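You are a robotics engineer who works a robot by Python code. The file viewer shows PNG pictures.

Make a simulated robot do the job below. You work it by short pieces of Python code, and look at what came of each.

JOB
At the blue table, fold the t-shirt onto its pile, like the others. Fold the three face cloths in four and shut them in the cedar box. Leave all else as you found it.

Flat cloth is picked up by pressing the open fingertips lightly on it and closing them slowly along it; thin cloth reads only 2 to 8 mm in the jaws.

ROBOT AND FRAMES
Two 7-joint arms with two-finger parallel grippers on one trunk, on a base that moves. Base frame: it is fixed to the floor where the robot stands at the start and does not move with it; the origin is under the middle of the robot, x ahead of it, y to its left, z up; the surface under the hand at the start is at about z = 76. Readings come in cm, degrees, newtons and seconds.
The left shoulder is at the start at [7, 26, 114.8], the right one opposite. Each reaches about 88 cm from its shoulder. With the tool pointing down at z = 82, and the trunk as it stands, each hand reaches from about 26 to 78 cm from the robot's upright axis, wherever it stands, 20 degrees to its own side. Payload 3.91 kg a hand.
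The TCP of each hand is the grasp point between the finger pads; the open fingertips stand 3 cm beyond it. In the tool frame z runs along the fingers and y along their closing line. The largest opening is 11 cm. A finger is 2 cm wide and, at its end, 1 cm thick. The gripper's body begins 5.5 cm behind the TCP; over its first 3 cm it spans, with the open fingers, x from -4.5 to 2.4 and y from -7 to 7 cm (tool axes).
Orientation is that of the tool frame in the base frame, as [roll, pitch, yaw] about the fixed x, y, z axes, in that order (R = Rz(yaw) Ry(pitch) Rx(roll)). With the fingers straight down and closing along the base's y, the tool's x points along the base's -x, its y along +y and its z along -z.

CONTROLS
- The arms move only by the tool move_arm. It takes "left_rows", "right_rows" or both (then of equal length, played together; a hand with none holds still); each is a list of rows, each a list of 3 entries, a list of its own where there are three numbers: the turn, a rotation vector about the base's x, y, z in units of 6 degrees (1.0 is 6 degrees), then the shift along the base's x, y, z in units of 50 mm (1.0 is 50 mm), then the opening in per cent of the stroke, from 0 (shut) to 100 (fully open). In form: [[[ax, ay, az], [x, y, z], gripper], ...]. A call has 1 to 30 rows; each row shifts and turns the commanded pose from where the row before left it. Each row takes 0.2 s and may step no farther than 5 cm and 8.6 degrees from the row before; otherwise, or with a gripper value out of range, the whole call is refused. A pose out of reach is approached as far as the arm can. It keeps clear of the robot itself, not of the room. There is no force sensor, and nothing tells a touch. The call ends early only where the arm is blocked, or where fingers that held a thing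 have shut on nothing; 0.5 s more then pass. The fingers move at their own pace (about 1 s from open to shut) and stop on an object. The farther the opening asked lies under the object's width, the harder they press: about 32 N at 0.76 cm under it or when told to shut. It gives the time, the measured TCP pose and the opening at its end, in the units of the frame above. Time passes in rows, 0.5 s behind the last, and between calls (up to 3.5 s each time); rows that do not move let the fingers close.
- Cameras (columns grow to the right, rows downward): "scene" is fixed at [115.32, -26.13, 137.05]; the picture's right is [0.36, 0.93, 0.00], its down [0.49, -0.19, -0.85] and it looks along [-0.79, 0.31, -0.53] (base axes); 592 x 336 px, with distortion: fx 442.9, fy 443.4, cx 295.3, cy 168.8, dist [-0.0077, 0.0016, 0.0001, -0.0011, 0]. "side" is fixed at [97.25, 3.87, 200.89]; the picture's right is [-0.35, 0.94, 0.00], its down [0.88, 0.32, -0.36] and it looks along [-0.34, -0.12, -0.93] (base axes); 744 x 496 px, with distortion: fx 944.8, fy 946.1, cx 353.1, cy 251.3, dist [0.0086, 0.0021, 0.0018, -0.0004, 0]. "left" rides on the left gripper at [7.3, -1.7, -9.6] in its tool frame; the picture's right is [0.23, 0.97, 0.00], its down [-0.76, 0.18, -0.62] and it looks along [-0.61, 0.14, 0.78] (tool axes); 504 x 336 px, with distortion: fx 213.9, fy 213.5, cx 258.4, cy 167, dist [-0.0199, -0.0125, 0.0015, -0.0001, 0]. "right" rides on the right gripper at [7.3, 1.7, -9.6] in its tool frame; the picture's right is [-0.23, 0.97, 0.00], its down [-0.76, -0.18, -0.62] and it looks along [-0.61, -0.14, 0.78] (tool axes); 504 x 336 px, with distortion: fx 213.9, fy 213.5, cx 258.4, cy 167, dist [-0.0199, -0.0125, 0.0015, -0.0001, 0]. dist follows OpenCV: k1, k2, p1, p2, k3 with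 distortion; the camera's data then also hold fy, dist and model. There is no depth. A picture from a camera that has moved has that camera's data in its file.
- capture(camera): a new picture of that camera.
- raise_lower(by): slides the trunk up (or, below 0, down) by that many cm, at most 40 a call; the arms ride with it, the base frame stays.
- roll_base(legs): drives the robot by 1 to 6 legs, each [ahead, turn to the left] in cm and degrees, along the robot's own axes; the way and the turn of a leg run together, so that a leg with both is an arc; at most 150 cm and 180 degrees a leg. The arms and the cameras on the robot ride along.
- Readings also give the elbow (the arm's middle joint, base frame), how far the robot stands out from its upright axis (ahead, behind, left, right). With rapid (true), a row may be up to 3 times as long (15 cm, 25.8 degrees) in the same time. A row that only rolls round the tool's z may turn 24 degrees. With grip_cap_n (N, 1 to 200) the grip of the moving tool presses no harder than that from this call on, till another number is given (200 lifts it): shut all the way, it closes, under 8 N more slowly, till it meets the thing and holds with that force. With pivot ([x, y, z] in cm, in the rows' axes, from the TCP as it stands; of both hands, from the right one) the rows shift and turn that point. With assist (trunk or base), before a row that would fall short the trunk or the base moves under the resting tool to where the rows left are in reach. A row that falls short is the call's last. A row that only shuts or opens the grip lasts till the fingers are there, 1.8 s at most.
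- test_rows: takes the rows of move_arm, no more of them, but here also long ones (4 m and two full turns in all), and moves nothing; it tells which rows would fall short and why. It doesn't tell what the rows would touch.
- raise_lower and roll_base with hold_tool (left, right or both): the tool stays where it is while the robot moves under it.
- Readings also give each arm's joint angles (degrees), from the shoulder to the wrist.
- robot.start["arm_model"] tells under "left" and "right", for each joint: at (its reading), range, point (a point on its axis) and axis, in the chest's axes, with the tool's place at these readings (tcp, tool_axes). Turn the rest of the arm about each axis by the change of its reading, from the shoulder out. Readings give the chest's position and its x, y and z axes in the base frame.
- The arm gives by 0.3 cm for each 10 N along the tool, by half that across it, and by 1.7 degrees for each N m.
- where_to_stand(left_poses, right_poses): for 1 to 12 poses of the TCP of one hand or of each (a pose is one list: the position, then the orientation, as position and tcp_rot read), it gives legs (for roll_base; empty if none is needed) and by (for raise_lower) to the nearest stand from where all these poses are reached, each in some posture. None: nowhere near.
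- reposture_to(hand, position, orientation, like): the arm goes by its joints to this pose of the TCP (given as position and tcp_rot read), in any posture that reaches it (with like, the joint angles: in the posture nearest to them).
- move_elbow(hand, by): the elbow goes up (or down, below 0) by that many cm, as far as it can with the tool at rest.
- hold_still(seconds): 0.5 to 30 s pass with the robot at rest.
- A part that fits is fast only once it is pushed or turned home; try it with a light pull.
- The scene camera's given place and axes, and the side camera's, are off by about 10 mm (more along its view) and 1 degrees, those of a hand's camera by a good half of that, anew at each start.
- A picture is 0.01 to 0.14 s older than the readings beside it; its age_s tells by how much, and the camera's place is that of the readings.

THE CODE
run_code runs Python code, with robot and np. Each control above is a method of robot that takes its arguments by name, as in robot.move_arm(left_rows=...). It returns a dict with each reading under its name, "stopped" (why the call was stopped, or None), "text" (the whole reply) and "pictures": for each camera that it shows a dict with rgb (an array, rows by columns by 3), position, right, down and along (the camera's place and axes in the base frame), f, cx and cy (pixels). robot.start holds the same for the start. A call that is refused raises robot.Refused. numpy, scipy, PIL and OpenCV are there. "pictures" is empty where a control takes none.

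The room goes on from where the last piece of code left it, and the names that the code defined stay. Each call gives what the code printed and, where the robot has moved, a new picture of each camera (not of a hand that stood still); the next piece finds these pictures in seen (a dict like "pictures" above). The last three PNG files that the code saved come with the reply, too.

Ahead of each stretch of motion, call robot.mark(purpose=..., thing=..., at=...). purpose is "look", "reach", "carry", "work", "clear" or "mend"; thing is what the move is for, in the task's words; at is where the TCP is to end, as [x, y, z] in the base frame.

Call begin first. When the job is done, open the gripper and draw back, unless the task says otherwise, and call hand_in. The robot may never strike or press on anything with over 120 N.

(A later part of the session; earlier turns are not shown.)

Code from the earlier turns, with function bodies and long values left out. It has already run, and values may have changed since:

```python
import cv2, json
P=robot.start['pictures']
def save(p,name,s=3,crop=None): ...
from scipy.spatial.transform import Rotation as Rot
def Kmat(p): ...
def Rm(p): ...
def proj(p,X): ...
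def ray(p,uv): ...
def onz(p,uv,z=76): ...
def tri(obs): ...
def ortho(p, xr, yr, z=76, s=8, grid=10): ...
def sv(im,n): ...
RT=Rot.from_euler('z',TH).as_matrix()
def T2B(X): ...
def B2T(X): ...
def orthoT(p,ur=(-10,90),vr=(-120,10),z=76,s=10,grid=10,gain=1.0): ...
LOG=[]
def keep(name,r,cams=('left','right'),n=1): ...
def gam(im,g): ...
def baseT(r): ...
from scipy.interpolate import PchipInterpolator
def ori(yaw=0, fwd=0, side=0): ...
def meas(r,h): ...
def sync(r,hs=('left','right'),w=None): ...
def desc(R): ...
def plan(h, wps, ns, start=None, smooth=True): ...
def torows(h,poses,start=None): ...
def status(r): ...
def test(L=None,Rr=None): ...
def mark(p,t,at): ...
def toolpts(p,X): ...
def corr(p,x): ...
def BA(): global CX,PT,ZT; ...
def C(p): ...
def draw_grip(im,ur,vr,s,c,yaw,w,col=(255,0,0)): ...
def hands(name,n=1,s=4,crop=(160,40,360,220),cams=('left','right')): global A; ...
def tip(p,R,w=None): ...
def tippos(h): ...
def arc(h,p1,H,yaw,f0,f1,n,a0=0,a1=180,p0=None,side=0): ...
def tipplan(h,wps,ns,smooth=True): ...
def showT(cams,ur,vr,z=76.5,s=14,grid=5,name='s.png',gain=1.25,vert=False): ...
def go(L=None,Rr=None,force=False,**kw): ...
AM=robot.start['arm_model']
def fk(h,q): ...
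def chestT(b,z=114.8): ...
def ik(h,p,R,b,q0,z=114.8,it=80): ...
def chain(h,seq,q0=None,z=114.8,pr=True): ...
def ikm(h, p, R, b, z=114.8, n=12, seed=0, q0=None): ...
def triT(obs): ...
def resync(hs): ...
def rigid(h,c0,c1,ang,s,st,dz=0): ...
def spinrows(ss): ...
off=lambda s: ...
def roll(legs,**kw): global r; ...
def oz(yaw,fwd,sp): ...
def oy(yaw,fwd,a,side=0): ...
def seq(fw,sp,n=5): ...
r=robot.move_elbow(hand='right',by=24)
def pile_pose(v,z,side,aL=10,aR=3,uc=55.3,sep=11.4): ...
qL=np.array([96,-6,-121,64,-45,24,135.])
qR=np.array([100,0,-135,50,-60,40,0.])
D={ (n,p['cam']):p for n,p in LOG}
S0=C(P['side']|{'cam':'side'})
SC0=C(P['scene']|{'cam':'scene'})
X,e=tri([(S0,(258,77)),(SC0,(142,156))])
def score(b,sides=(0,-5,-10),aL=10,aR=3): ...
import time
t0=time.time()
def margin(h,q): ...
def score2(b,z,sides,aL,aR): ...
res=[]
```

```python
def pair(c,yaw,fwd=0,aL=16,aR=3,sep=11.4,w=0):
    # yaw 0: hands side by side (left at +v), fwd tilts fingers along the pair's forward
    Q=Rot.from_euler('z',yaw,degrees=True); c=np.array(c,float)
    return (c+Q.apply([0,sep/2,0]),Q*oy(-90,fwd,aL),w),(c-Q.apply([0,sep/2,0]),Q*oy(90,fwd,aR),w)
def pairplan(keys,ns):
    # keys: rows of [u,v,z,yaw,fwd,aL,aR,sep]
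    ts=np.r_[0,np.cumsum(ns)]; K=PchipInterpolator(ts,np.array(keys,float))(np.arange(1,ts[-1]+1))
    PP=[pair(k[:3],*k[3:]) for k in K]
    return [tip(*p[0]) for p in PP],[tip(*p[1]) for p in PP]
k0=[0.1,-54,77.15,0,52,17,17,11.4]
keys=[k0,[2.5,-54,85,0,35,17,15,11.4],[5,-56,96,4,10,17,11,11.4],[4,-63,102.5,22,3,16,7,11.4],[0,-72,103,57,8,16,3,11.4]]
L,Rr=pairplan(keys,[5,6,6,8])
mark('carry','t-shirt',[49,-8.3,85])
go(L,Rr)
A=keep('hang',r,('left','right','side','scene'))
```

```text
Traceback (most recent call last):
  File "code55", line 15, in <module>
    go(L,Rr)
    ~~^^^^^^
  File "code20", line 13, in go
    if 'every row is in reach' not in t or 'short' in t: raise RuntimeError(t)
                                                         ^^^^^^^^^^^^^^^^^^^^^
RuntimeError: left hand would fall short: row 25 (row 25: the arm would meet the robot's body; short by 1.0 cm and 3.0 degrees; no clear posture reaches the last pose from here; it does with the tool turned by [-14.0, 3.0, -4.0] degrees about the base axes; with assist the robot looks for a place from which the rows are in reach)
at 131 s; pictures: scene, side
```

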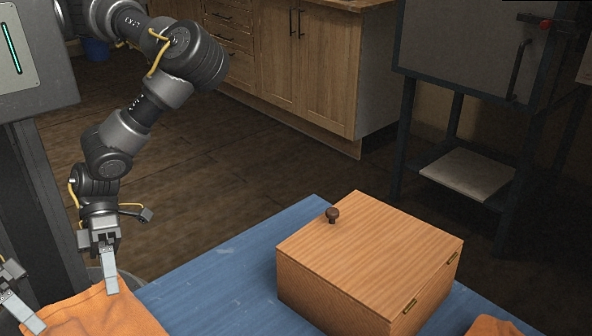

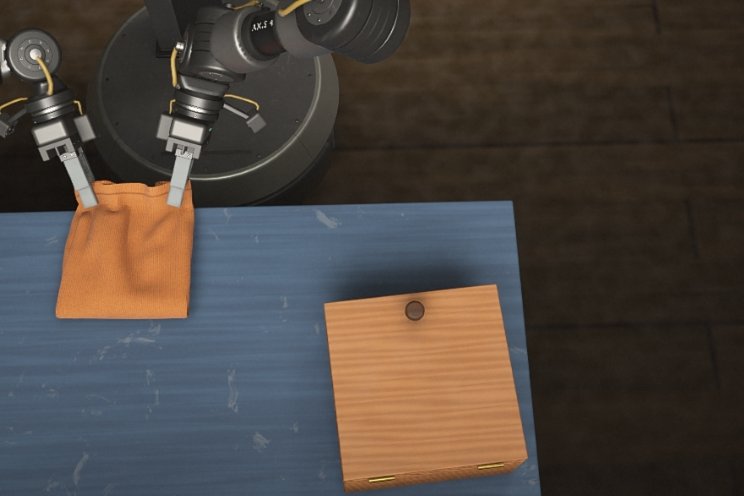

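```python
def remap(key,bt):
    bc=baseT(r); d=np.array(key[:2])-bt[:2]; a=np.radians(bc[2]-bt[2]); c,s=np.cos(a),np.sin(a)
    k=list(key); k[0]=bc[0]+c*d[0]-s*d[1]; k[1]=bc[1]+s*d[0]+c*d[1]; k[3]=key[3]+bc[2]-bt[2]; return k
# at yaw 90, fwd>0 means fingers point to +v
for bt in([-3,-36,33],[-3,-36,30],[-2,-36.2,27]):
  for f0,aL,aR in((-12,16,-2),(-20,14,-2),(-12,12,0)):
    pk=[[55.3,-24.5,101,90,f0,aL,3,11.4],[55.3,-24.5,97,90,f0,aL,2,11.4],[55.3,-15,91,90,-8,aL,0,11.4],[55.3,-8.6,82,90,0,aL,aR,11.4]]
    keys=[k0,[2.5,-54,85,0,35,17,15,11.4],[5,-56,96,4,10,17,11,11.4],[5,-63,102,22,0,16,7,11.4]]+[remap(k,np.array(bt)) for k in pk]
    L,Rr=pairplan(keys,[3,3,3,5,2,4,4]); print(bt,f0,aL,aR); q=test(L,Rr)
```

```text
[-3, -36, 33] -12 16 -2
every row is in reach
[-3, -36, 33] -20 14 -2
right hand would fall short: row 13, 14 (row 13: joint 3, 5 at its end (1 is at the shoulder); short by 0.7 cm and 4.0 degrees; another posture of the arm reaches the last pose; with assist the robot looks for a place from which the rows are in reach)
[-3, -36, 33] -12 12 0
every row is in reach
[-3, -36, 30] -12 16 -2
every row is in reach
[-3, -36, 30] -20 14 -2
right hand would fall short: row 12, 13, 14, 15 (row 12: joint 3, 5 at its end (1 is at the shoulder); short by 0.3 cm and 2.0 degrees; another posture of the arm reaches the last pose; with assist the robot looks for a place from which the rows are in reach)
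[-3, -36, 30] -12 12 0
every row is in reach
[-2, -36.2, 27] -12 16 -2
every row is in reach
[-2, -36.2, 27] -20 14 -2
right hand would fall short: row 12, 13, 14, 15, 16 (row 12: joint 3, 5 at its end (1 is at the shoulder); short by 0.3 cm and 4.0 degrees; another posture of the arm reaches the last pose; with assist the robot looks for a place from which the rows are in reach)
[-2, -36.2, 27] -12 12 0
right hand would fall short: row 22, 23, 24 (row 22: joint 3 at its end (1 is at the shoulder); short by 2.7 cm and 2.0 degrees; another posture of the arm reaches the last pose; with assist the robot looks for a place from which the rows are in reach)
at 132 s; pictures: scene, side
```

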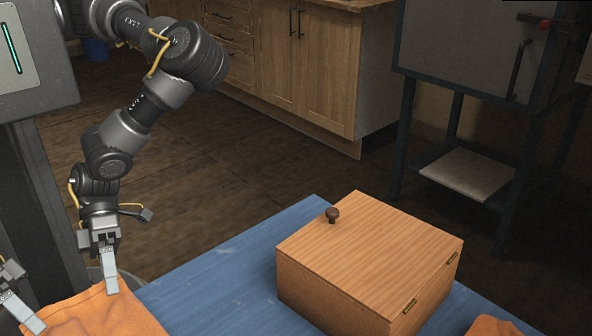

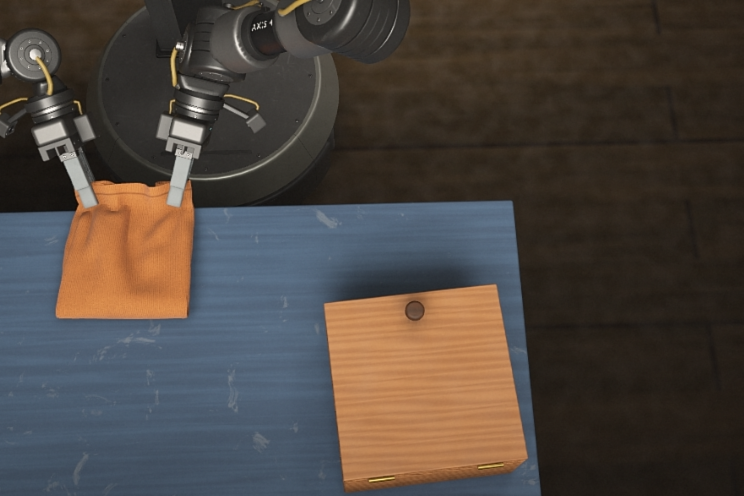

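```python
bt=np.array([-3,-36,32.])
kh=remap([55.3,-24.5,102.5,90,-10,15,4,11.4],bt); print(np.round(kh,1))
keys=[k0,[2.5,-54,85,0,35,17,15,11.4],[5,-56,96,4,10,17,11,11.4],[5,-63,102,22,0,16,7,11.4],kh]
L,Rr=pairplan(keys,[5,6,6,9])
go(L,Rr)
A=keep('hang',r,('left','right','side','scene'))
```

```text
[  3.1 -73.3 102.5  58.1 -10.   15.    4.   11.4]
t=137.8 stopped=None base=[-52.5 -52.3   0.1] chestz=115.0
 left [ -2.28 -69.54 105.38] ori [-30.7   7.3 -16.4] w=0.79  err [-0.12 -0.04  0.03] 0.3deg  J=[114.3, -15.2, -93.5, 71.7, -70.4, 17.9, 152.5] elbow [-13. -39. 130.]
 right [  8.26 -76.08 105.38] ori [147.5  -8.5  -6.4] w=0.74  err [-0.1  -0.05 -0.07] 0.3deg  J=[126.4, 4.8, -146.9, 69.0, -67.5, 55.3, -7.0] elbow [-13. -80. 135.] {"left joints allow a turn about the tool's z of": [150.0, -20.0], "right joints allow a turn about the tool's z of": [190.0, -160.0]}
at 138 s; pictures: scene, right, left, side
```

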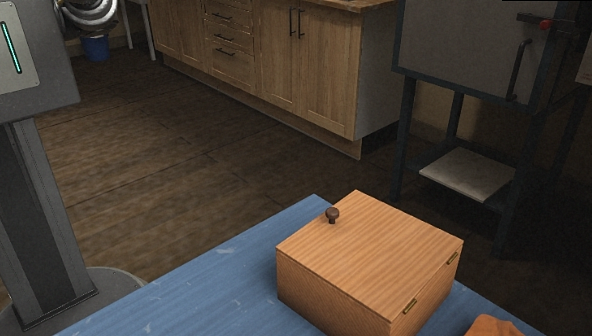

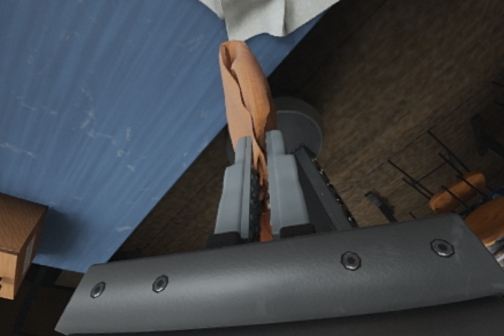

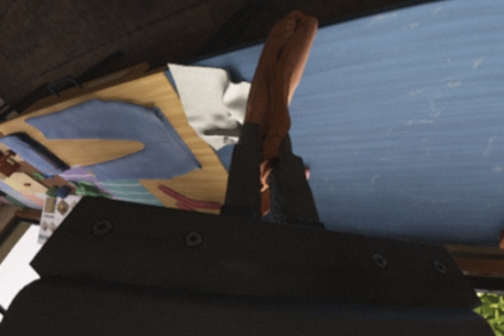

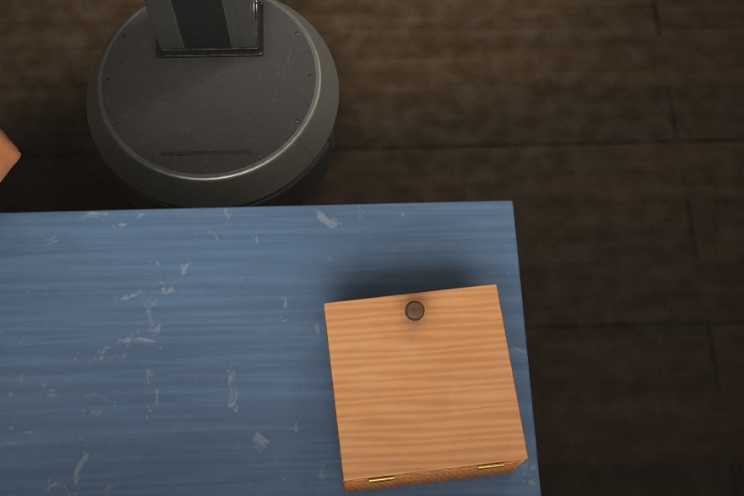

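```python
def legs_to(bt):
    b=baseT(r); d=np.array(bt[:2])-b[:2]; ch=np.degrees(np.arctan2(d[1],d[0])); 
    turn=2*(bt[2]-ch); t0=bt[2]-turn-b[2]; a=np.radians(turn)/2
    return t0,np.linalg.norm(d)*(a/np.sin(a) if abs(a)>1e-6 else 1),turn
t0,ln,tn=legs_to(bt); print(t0,ln,tn)
roll([[0,float(t0)],[float(ln*.85),float(tn*.85)]])
print(legs_to(bt))
A=keep('approach',r,('left','right','side','scene'))
```

```text
4.352697211195663 52.62003770593365 27.547302788804338
t=142.9 stopped=None base=[ -9.6 -39.8  28.4] chestz=115.0
 left [ 42.16 -31.18 105.4 ] ori [ -1.7  14.6 -10.6] w=0.77  err [0. 0. 0.] 0.0deg  J=[114.4, -15.3, -93.5, 71.6, -70.5, 17.7, 152.9] elbow [ 19.  -9. 130.]
 right [ 54.53 -31.89 105.38] ori [176.3  -4.6 -10. ] w=0.74  err [0. 0. 0.] 0.0deg  J=[126.3, 4.4, -147.4, 68.6, -67.6, 55.8, -7.7] elbow [ 37. -45. 135.] 
(np.float64(-0.5369763189844505), np.float64(7.617427692841146), np.float64(4.136976318984452))
at 143 s; pictures: scene, right, left, side
```

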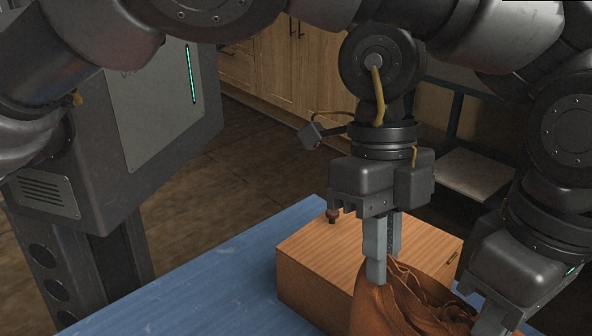

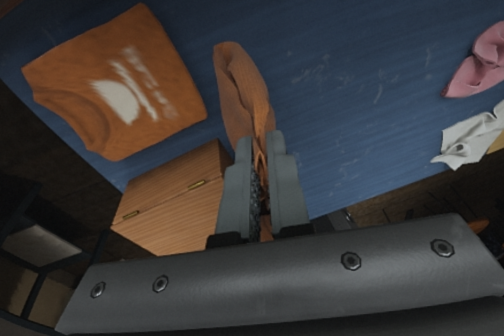

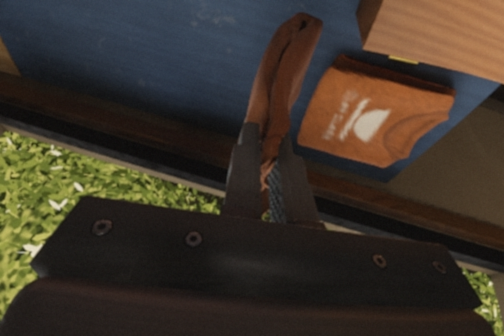

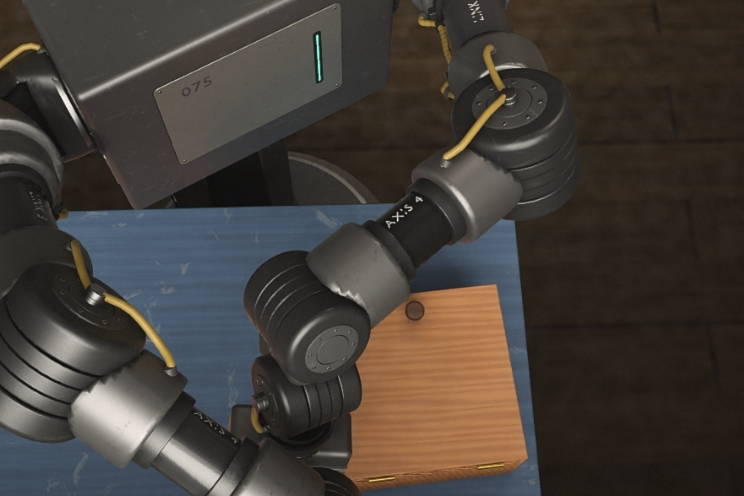

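```python
status(r)
showT(['left','right'],(38,72),(-34,2),z=79,s=20,grid=2,gain=1.3)
print('pile fold far',triT([(A['left'],(298,146)),(A['right'],(141,3))]))
print('pile fold near',triT([(A['left'],(332,68)),(A['right'],(206,115))]))
print('pile collar near',triT([(A['left'],(451,96)),(A['right'],(112,160))]))
print('pile collar far',triT([(A['left'],(384,168)),(A['right'],(22,70))]))
```

```text
t=142.9 stopped=None base=[ -9.6 -39.8  28.4] chestz=115.0
 left [ 42.16 -31.18 105.4 ] ori [ -1.7  14.6 -10.6] w=0.77  err [0. 0. 0.] 0.0deg  J=[114.4, -15.3, -93.5, 71.6, -70.5, 17.7, 152.9] elbow [ 19.  -9. 130.]
 right [ 54.53 -31.89 105.38] ori [176.3  -4.6 -10. ] w=0.74  err [0. 0. 0.] 0.0deg  J=[126.3, 4.4, -147.4, 68.6, -67.6, 55.8, -7.7] elbow [ 37. -45. 135.] 
pile fold far (array([ 64.3, -24.9,  80. ]), [array([-0., -0.]), array([-0.1,  0. ])])
pile fold near (array([ 47.5, -25.3,  79. ]), [array([-1. , -0.4]), array([-0.8,  0.4])])
pile collar near (array([46.2, -6.5, 79.1]), [array([1.7, 1.1]), array([ 1.4, -1. ])])
pile collar far (array([63.5, -6.4, 79.8]), [array([0.2, 0.1]), array([ 0.3, -0.2])])
at 143 s; pictures: s.png
```

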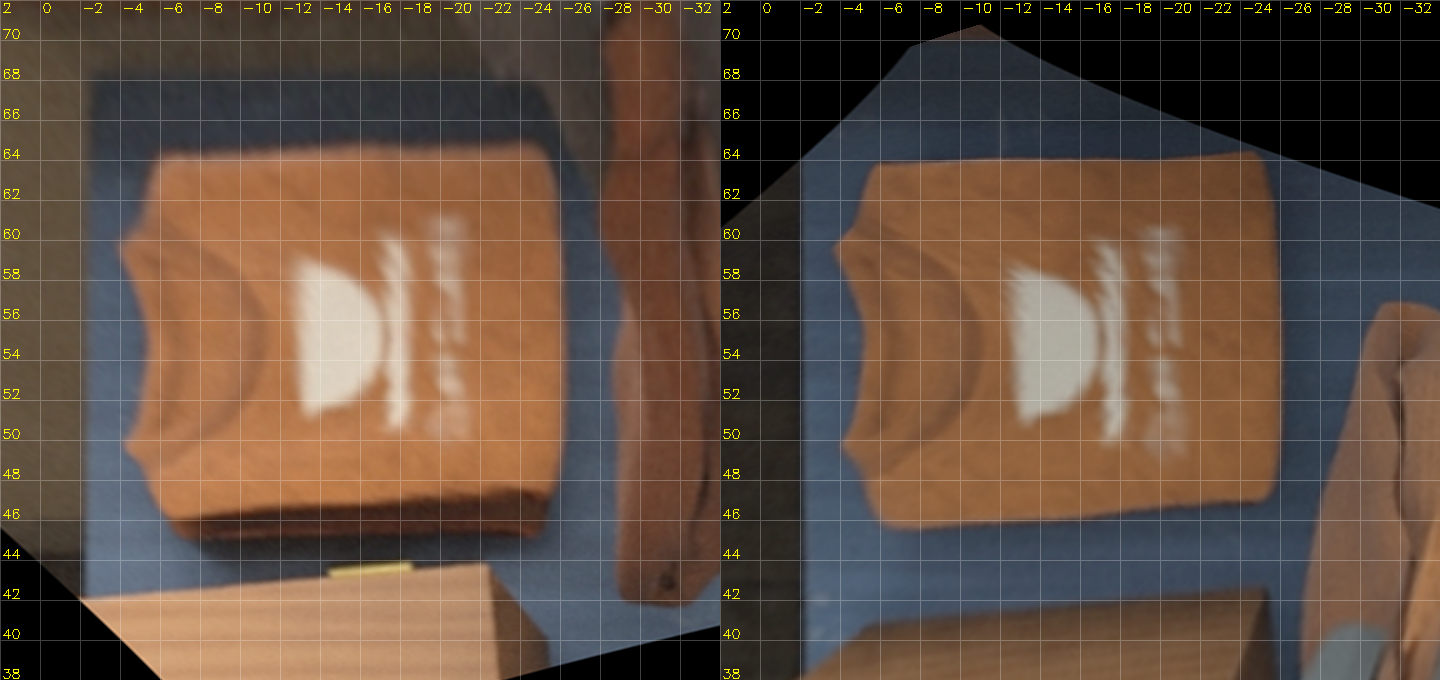

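```python
mark('carry','t-shirt',[49,-8.6,85])
roll([[7.5,3.7]])
A=keep('over_pile',r,('left','right','side','scene'))
save(gam(A['left']['rgb'],1.4),'l.png',2);save(gam(A['right']['rgb'],1.4),'r.png',2)
```

```text
t=145.2 stopped=None base=[ -3.9 -35.8  32.1] chestz=115.0
 left [ 47.95 -24.09 105.32] ori [ 2.  15.1 -9.7] w=0.77  err [0. 0. 0.] 0.0deg  J=[114.4, -15.3, -93.5, 71.6, -70.5, 17.7, 152.9] elbow [ 23.  -4. 130.]
 right [ 60.35 -24.01 105.29] ori [180.   -4.  -10.3] w=0.74  err [0. 0. 0.] 0.0deg  J=[126.3, 4.4, -147.5, 68.6, -67.6, 55.9, -7.8] elbow [ 44. -38. 135.]
at 145 s; pictures: scene, right, left, side, l.png, r.png
```

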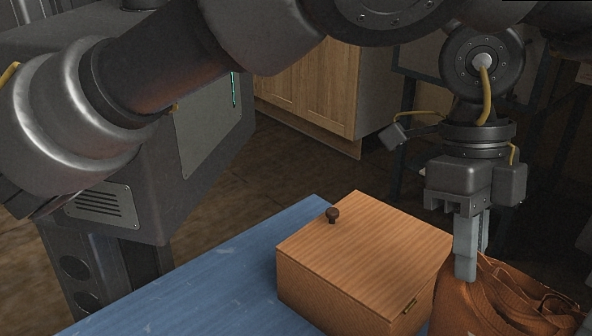

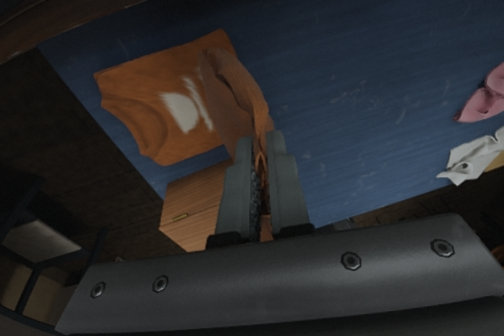

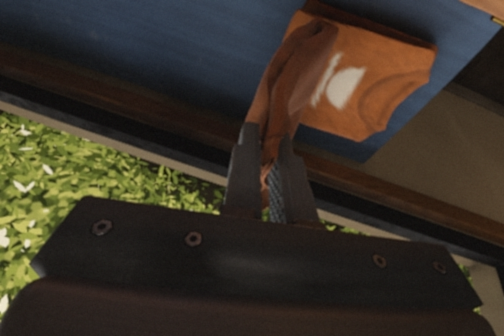

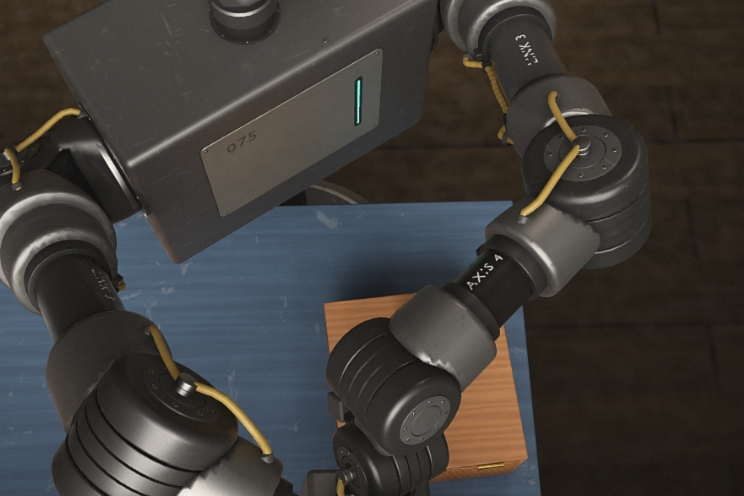

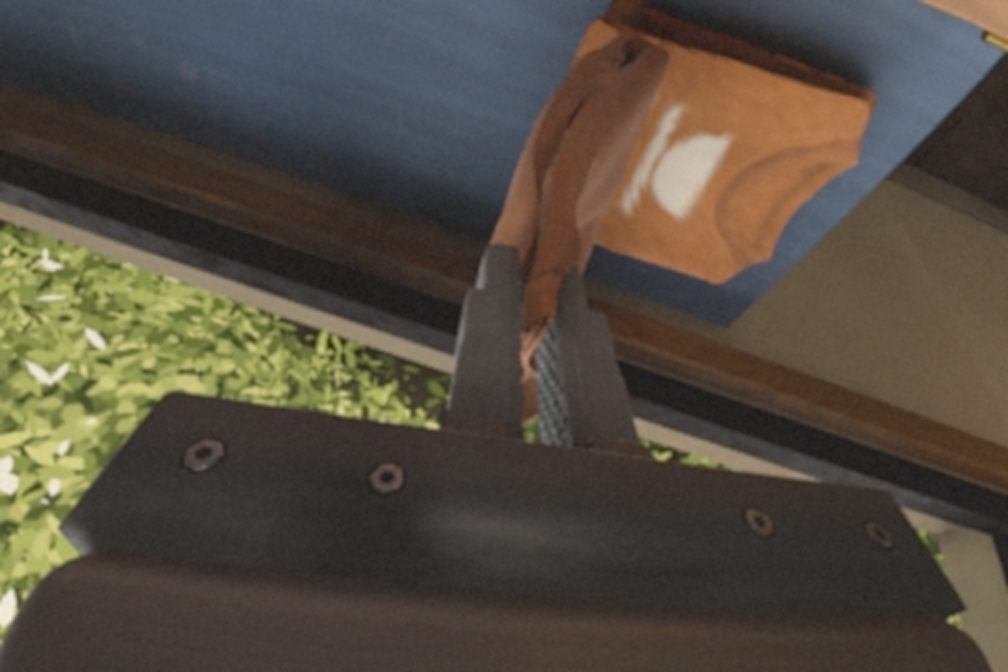

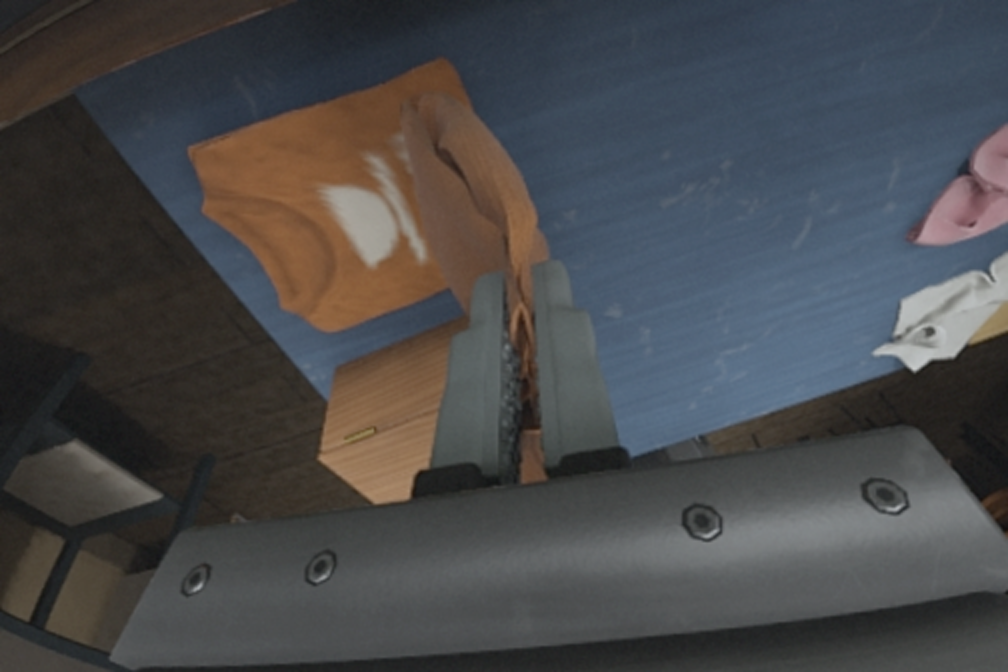

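```python
for z in(84.5,85.5): print(z,B2T(onz(C(A['left']),[[316,20]],z)),B2T(onz(C(A['right']),[[214,48]],z)))
print(tippos('left'),tippos('right'))
c=(tippos('left')+tippos('right'))/2
kc=[c[0],c[1],c[2],90.3,-10,15,4,11.4]
keys=[kc,[55.6,-25.3,98,92,-10,15,3,11.4],[55.5,-23.2,95,92,-10,15,2,11.4],[55.3,-15.5,89.5,92,-8,15,0,11.4],[55.0,-10,84,92,-5,15,-1,11.4],[54.9,-8.7,81.6,92,-4,15,-1,11.4]]
L,Rr=pairplan(keys,[4,3,6,5,3]); q=test(L,Rr)
```

```text
84.5 [[ 46.29296333 -23.0507492   84.5       ]] [[ 63.2523202  -23.16786198  84.5       ]]
85.5 [[ 46.02596508 -23.11659536  85.5       ]] [[ 63.43293505 -23.19610506  85.5       ]]
[ 48.73207646 -24.58298127 102.4658691 ] [ 60.13878818 -24.54599011 102.34553497]
right hand would fall short: row 18, 20 (row 18: joint 3 at its end (1 is at the shoulder); short by 1.1 cm and 0.0 degrees; the last pose is in reach with the trunk moved by 5.0 cm; with assist the robot looks for a place from which the rows are in reach)
at 149 s; pictures: scene, side
```

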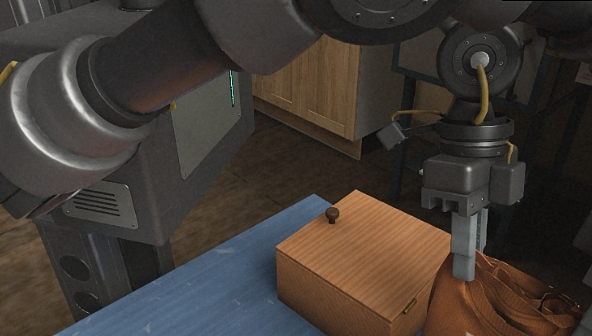

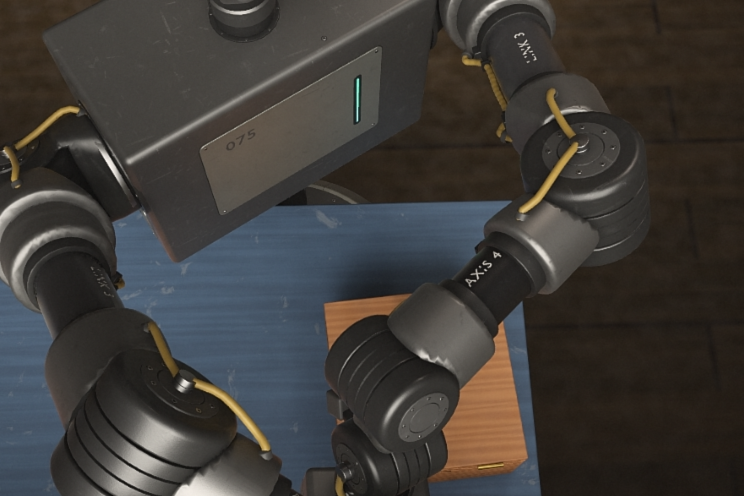

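```python
r=robot.hold_still(seconds=.5); status(r); sync(r)
A=keep('over_pile',r,('left','right'),n=2)
a=cv2.resize(gam(A['left']['rgb'],1.5)[0:150,230:400],None,fx=4,fy=4,interpolation=cv2.INTER_CUBIC)
b_=cv2.resize(gam(A['right']['rgb'],1.6)[0:150,140:310],None,fx=4,fy=4,interpolation=cv2.INTER_CUBIC)
sv(np.hstack([a,b_]),'s.png')
c=(tippos('left')+tippos('right'))/2; print(c)
kc=[c[0],c[1],c[2],90.3,-10,15,4,11.4]
for vv in(-26.3,-25.5):
  for f1,aL,aR in((-3,17,-4),(0,17,-4),(0,18,-6)):
    keys=[kc,[55.5,vv,98,92,-11,15,3,11.4],[55.4,-23.7,95,92,-10,15,2,11.4],[55.2,-15.7,89.5,92,-5,aL,aR+1,11.4],[55.0,-10,84,92,f1,aL,aR,11.4],[54.9,-8.7,81.6,92,f1,aL,aR,11.4]]
    L,Rr=pairplan(keys,[4,3,6,5,3]); print(vv,f1,aL,aR); q=test(L,Rr)
```

```text
t=149.1 stopped=None base=[ -3.9 -35.8  32.1] chestz=115.0
 left [ 47.84 -24.13 105.38] ori [ 2.  15.2 -9.7] w=0.77  err [-0.11 -0.04  0.06] 0.1deg  J=[114.3, -15.3, -93.6, 71.6, -70.5, 17.7, 152.9] elbow [ 23.  -4. 130.]
 right [ 60.23 -24.03 105.34] ori [180.   -3.9 -10.3] w=0.74  err [-0.12 -0.02  0.05] 0.1deg  J=[126.2, 4.3, -147.5, 68.5, -67.6, 55.8, -7.7] elbow [ 44. -38. 135.] 
[ 54.32634412 -24.59429575 102.46118019]
-26.3 -3 17 -4
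every row is in reach
-26.3 0 17 -4
every row is in reach
-26.3 0 18 -6
every row is in reach
-25.5 -3 17 -4
every row is in reach
-25.5 0 17 -4
every row is in reach
-25.5 0 18 -6
every row is in reach
at 149 s; pictures: scene, side, s.png
```

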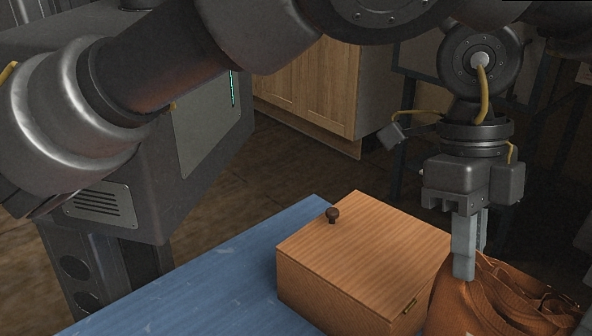

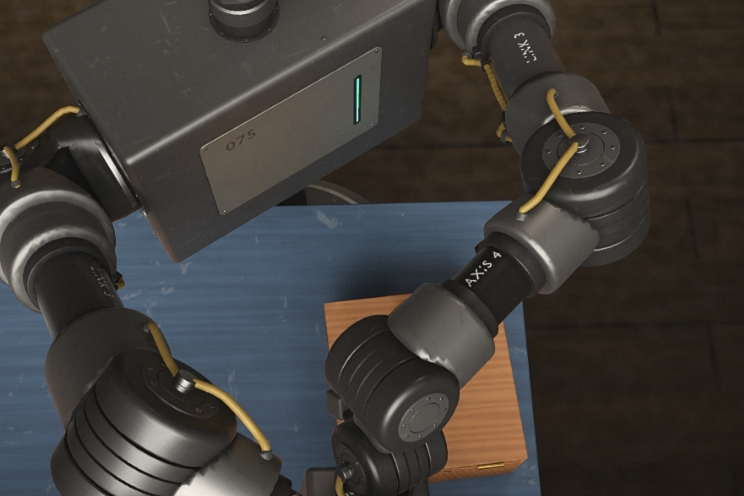

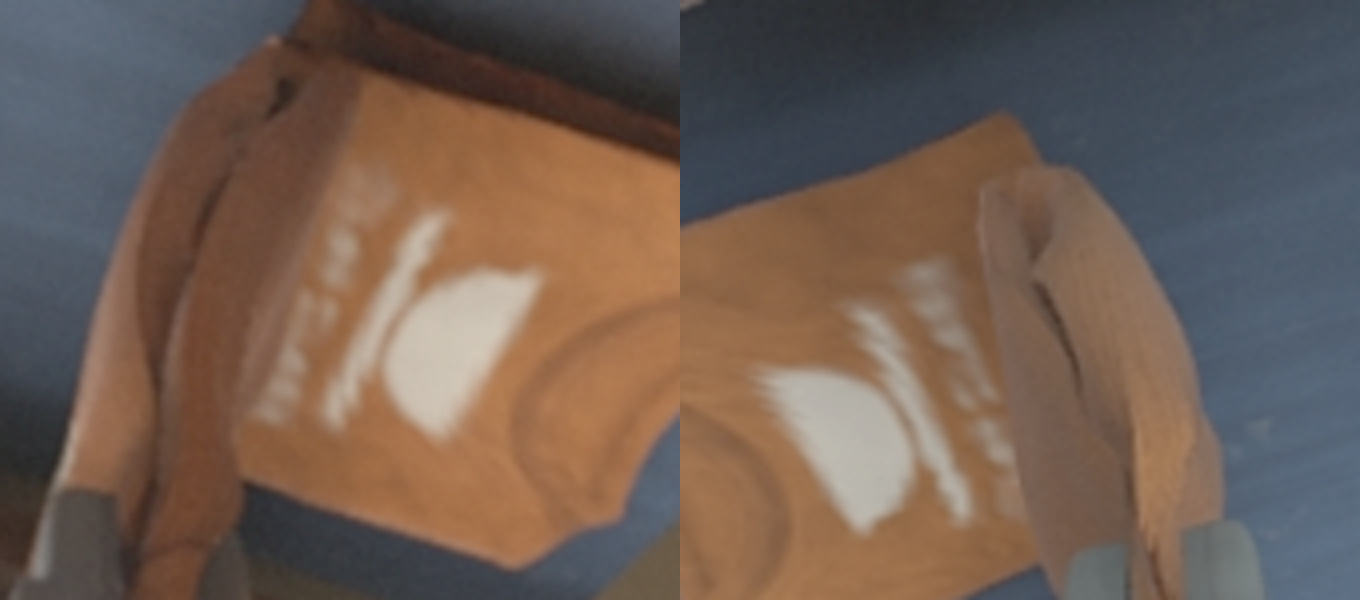

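```python
bl=B2T(onz(C(A['left']),[[306,13]],85.2))[0];br=B2T(onz(C(A['right']),[[228.7,43]],85.2))[0];print(bl,br)
off=(bl+br)/2-c; print(off)
u0=55.8-off[0]; v0=-25.2-off[1]; print(u0,v0)
v0=float(np.clip(v0,-26.3,-24)); u0=float(np.clip(u0,55,56))
KEYS=[kc,[u0,v0,97.8,92,-11,15,3,11.4],[u0-.1,v0+2.2,94.8,92,-10,15,2,11.4],[55.2,-15.7,89.5,92,-5,17,-3,11.4],[55.0,-10,84,92,-3,17,-4,11.4],[54.9,-8.7,81.6,92,-3,17,-4,11.4]]
L,Rr=pairplan(KEYS,[6,4,6,5,3])
go(L[:16],Rr[:16]); LAY=(L,Rr)
A=keep('lay1',r,('left','right','scene'),n=2)
save(gam(A['left']['rgb'],1.4),'l.png',2);save(gam(A['right']['rgb'],1.5),'r.png',2)
```

```text
[ 45.74666577 -24.41824011  85.2       ] [ 63.34152383 -25.02624771  85.2       ]
[  0.21775068  -0.12794816 -17.26118019]
55.58224931937479 -25.072051839538513
t=153.4 stopped=None base=[ -3.9 -35.8  32.1] chestz=114.9
 left [ 48.61 -15.63  92.36] ori [ 2.7 17.  -4.5] w=0.77  err [-0.01  0.05  0.  ] 0.4deg  J=[102.2, -8.3, -104.2, 77.9, -63.2, 3.7, 149.1] elbow [ 24.   2. 122.]
 right [ 60.77 -15.13  92.56] ori [-177.7    3.2   -4.7] w=0.74  err [0.04 0.12 0.08] 0.3deg  J=[107.7, 1.4, -132.2, 57.5, -67.9, 33.4, -4.7] elbow [ 46. -34. 124.] {"left joints allow a turn about the tool's z of": [190.0, -30.0], "right joints allow a turn about the tool's z of": [180.0, -180.0]}
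at 153 s; pictures: scene, right, left, side, l.png, r.png
```

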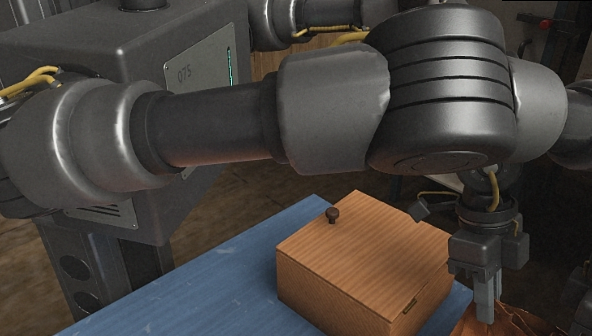

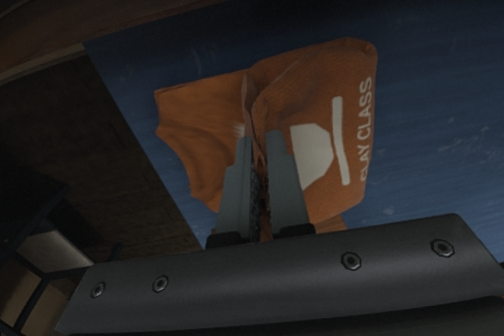

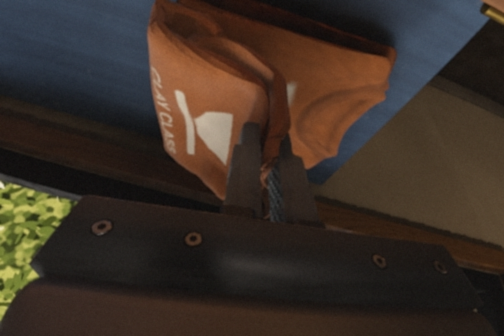

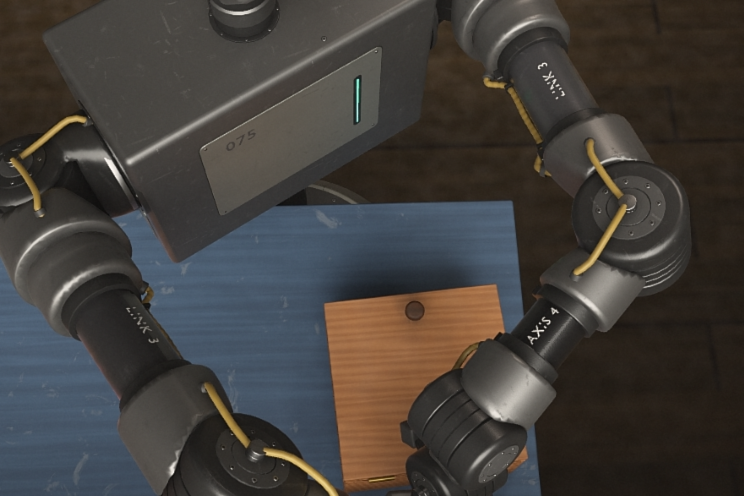

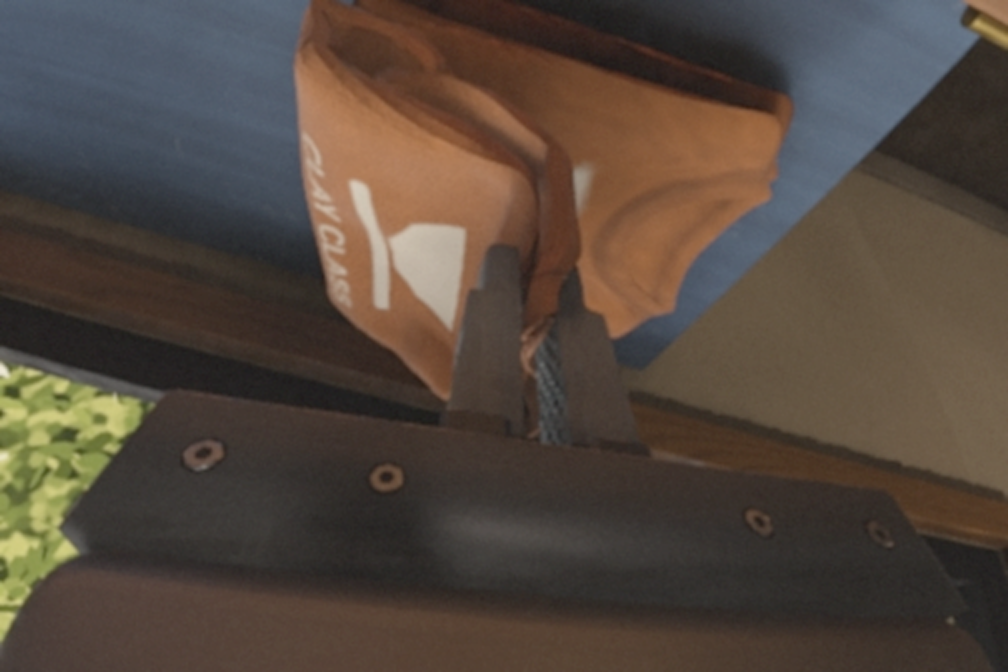

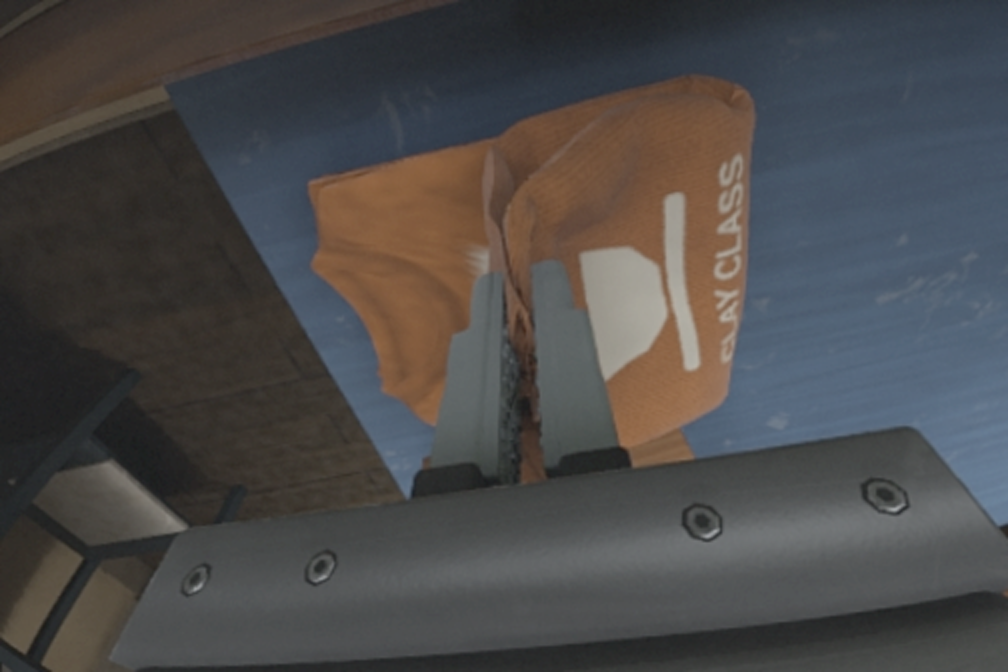

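```python
KEYS2=[KEYS[3],[55.05,-11,86,92,-4,17,-4,11.4],[54.9,-8.5,83.3,92,-3,17,-4,11.4],[54.9,-8.0,82.0,92,-3,17,-4,11.4]]
L,Rr=pairplan(KEYS2,[4,3,3])
go(L,Rr)
A=keep('lay2',r,('left','right','scene'),n=2)
save(gam(A['left']['rgb'],1.4),'l.png',2);save(gam(A['right']['rgb'],1.5),'r.png',2)
showT(['left','right'],(38,72),(-34,2),z=81,s=20,grid=2,gain=1.3)
```

```text
Traceback (most recent call last):
  File "code64", line 4, in <module>
    go(L,Rr)
    ~~^^^^^^
  File "code20", line 13, in go
    if 'every row is in reach' not in t or 'short' in t: raise RuntimeError(t)
                                                         ^^^^^^^^^^^^^^^^^^^^^
RuntimeError: right hand would fall short: row 9 (row 9: joint 3 at its end (1 is at the shoulder); short by 0.6 cm and 0.0 degrees; another posture of the arm reaches the last pose; with assist the robot looks for a place from which the rows are in reach)
at 154 s; pictures: scene, side
```

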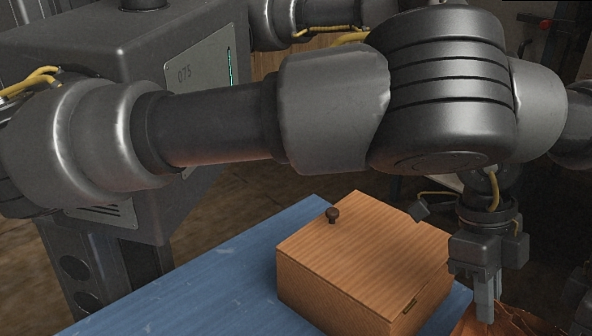

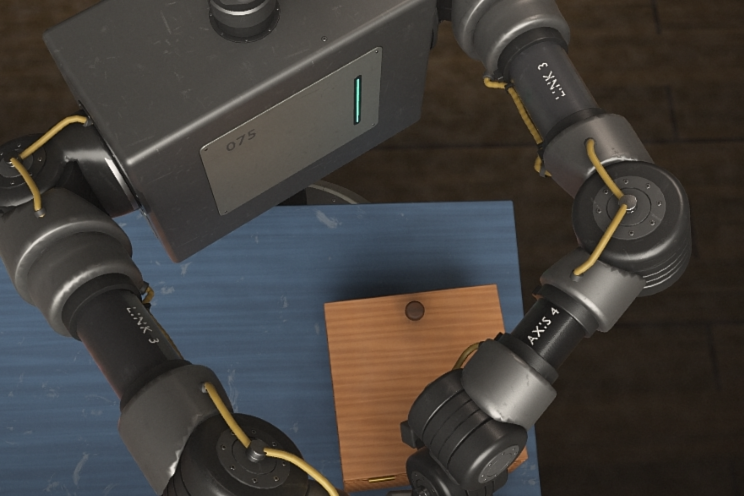

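```python
KEYS2=[KEYS[3],[55.05,-11,86,92,-2,17,-4,11.4],[54.9,-8.8,83.3,92,0,17,-4.5,11.4],[54.9,-8.4,82.0,92,0,17,-4.5,11.4]]
L,Rr=pairplan(KEYS2,[4,3,3])
go(L,Rr)
A=keep('lay2',r,('left','right','scene'),n=2)
save(gam(A['left']['rgb'],1.4),'l.png',2);save(gam(A['right']['rgb'],1.5),'r.png',2)
showT(['left','right'],(38,72),(-34,2),z=81,s=20,grid=2,gain=1.3)
```

```text
t=156.2 stopped=None base=[ -3.9 -35.8  32.1] chestz=115.0
 left [48.28 -8.61 85.01] ori [ 1.9 16.9  0.7] w=0.83  err [-0.05  0.02  0.14] 0.2deg  J=[95.7, -4.2, -110.8, 76.0, -60.1, -2.7, 141.5] elbow [ 23.   5. 118.]
 right [60.37 -8.16 85.3 ] ori [-178.2    4.6    0.3] w=0.74  err [0.01 0.05 0.31] 0.3deg  J=[95.1, -9.1, -134.6, 35.5, -63.1, 34.4, -7.3] elbow [ 43. -28. 116.] {"left joints allow a turn about the tool's z of": [330.0, -40.0], "right joints allow a turn about the tool's z of": [190.0, -180.0]}
at 156 s; pictures: scene, right, left, side, l.png, r.png, s.png
```

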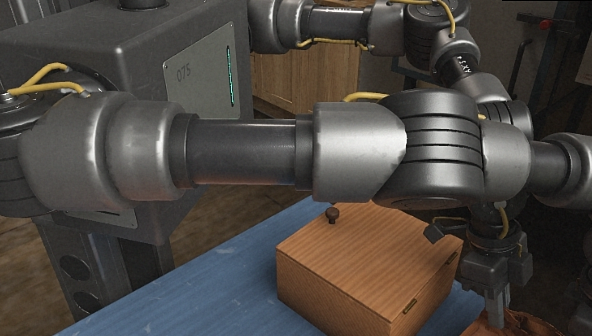

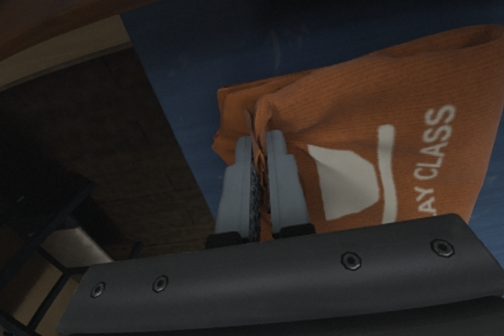

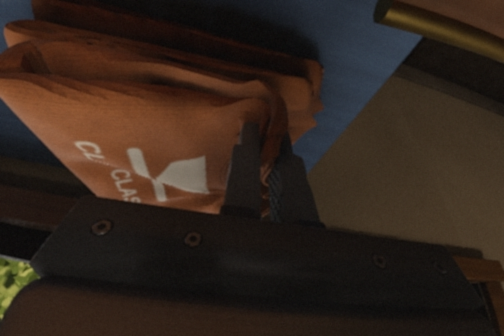

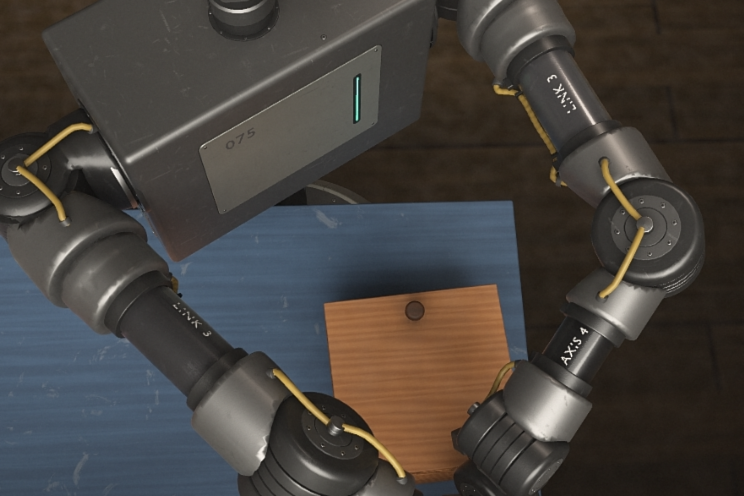

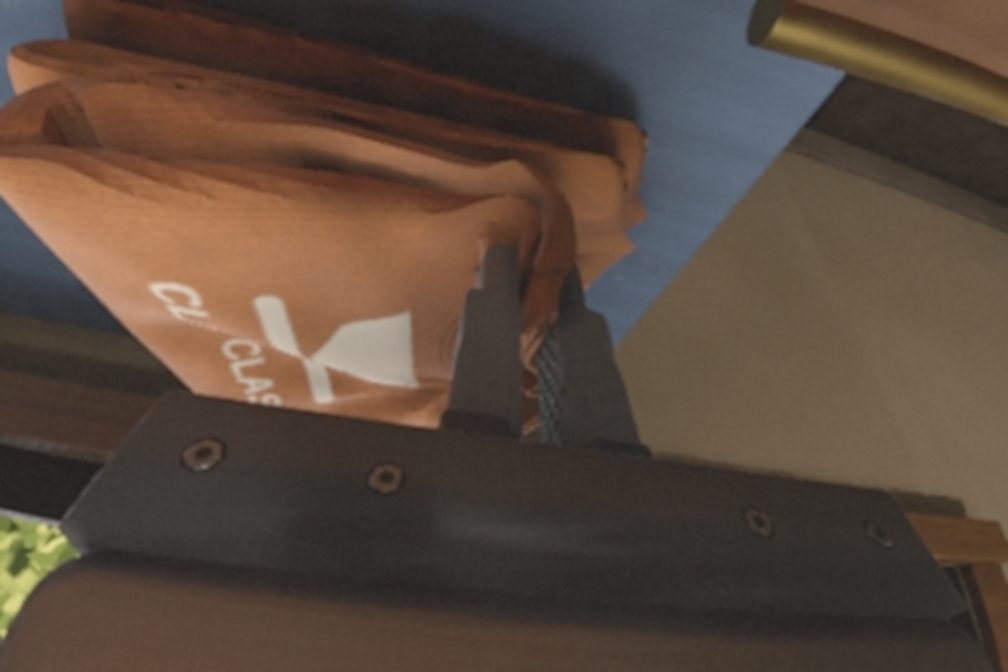

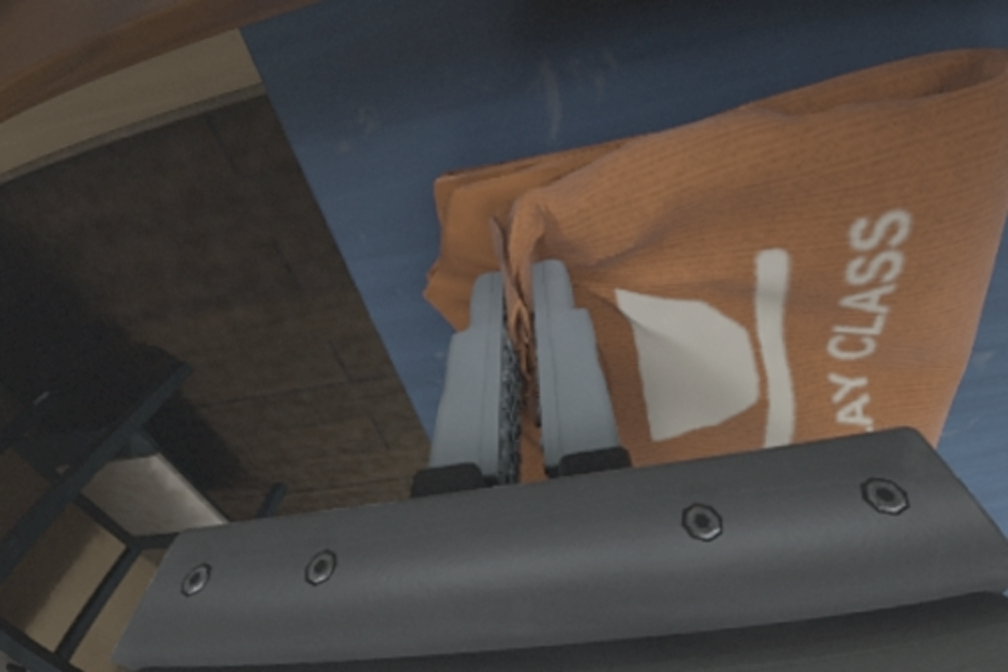

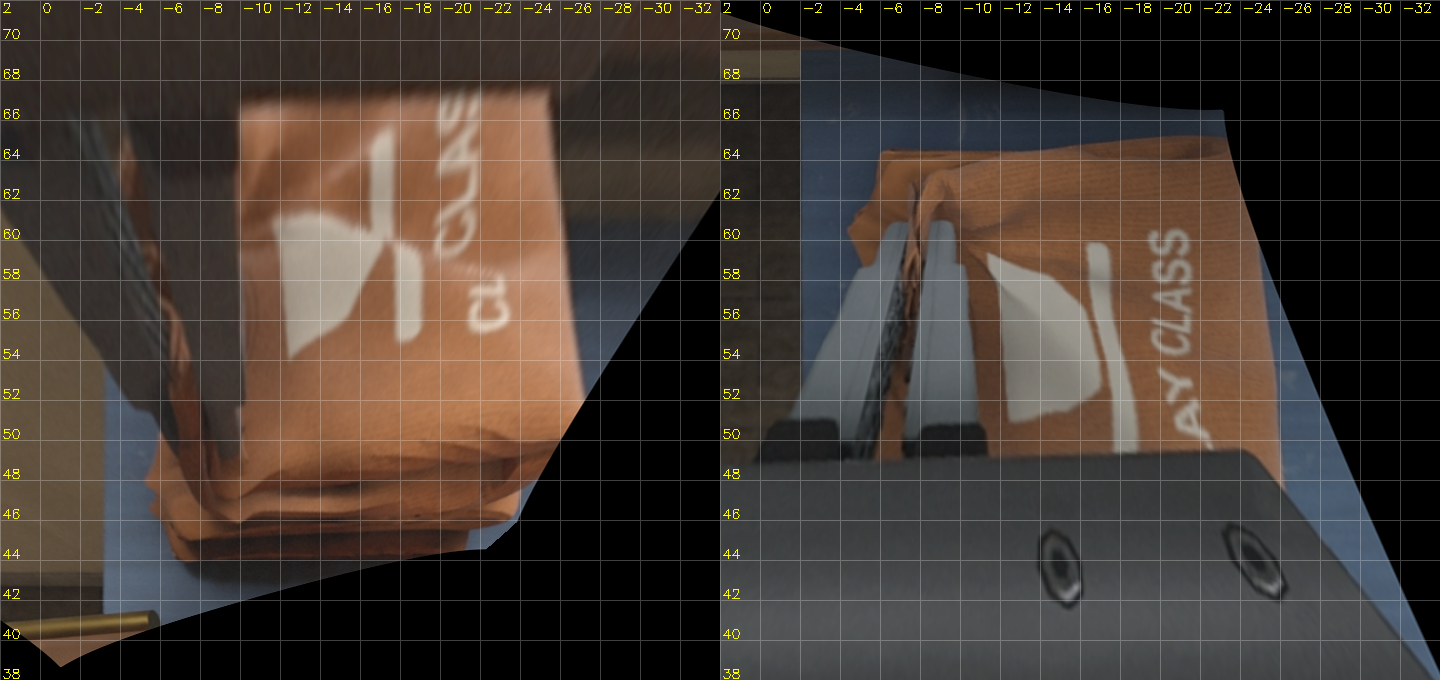

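```python
def pairplanw(keys,ns):
    ts=np.r_[0,np.cumsum(ns)]; K=PchipInterpolator(ts,np.array(keys,float))(np.arange(1,ts[-1]+1))
    PP=[pair(k[:3],*k[3:]) for k in K]
    return [tip(*p[0]) for p in PP],[tip(*p[1]) for p in PP]
mark('clear','t-shirt',[48,-8,98])
K=[KEYS2[-1]+[0],[54.9,-7.4,82.6,92,4,17,-4.5,11.4,3.2],[54.8,-3.8,83.6,92,14,17,-4.5,11.4,4.5],[54.6,-4,88,92,12,17,-4.5,11.4,5],[54,-10,96,92,4,16,-2,12,5]]
L,Rr=pairplanw(K,[3,5,3,4])
go(L,Rr)
A=keep('laid',r,('left','right','scene'),n=3)
save(gam(A['left']['rgb'],1.4),'l.png',2);save(gam(A['right']['rgb'],1.5),'r.png',2)
showT(['left','right'],(38,72),(-34,2),z=81.3,s=20,grid=2,gain=1.3)
```

```text
t=160.3 stopped=None base=[ -3.9 -35.8  32.1] chestz=115.0
 left [ 47.24 -10.43  98.85] ori [ 1.5 15.7  4.6] w=4.93  err [ 0.05  0.   -0.03] 0.2deg  J=[110.8, -6.4, -104.0, 79.7, -72.1, 7.8, 146.9] elbow [ 22.   2. 128.]
 right [59.92 -9.98 99.06] ori [-178.1    2.     4.1] w=4.99  err [0.02 0.02 0.07] 0.1deg  J=[110.1, -0.5, -124.0, 49.2, -71.9, 35.9, -8.7] elbow [ 45. -33. 126.] {"left joints allow a turn about the tool's z of": [220.0, -30.0], "right joints allow a turn about the tool's z of": [190.0, -180.0]}
at 160 s; pictures: scene, right, left, side, l.png, r.png, s.png
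```

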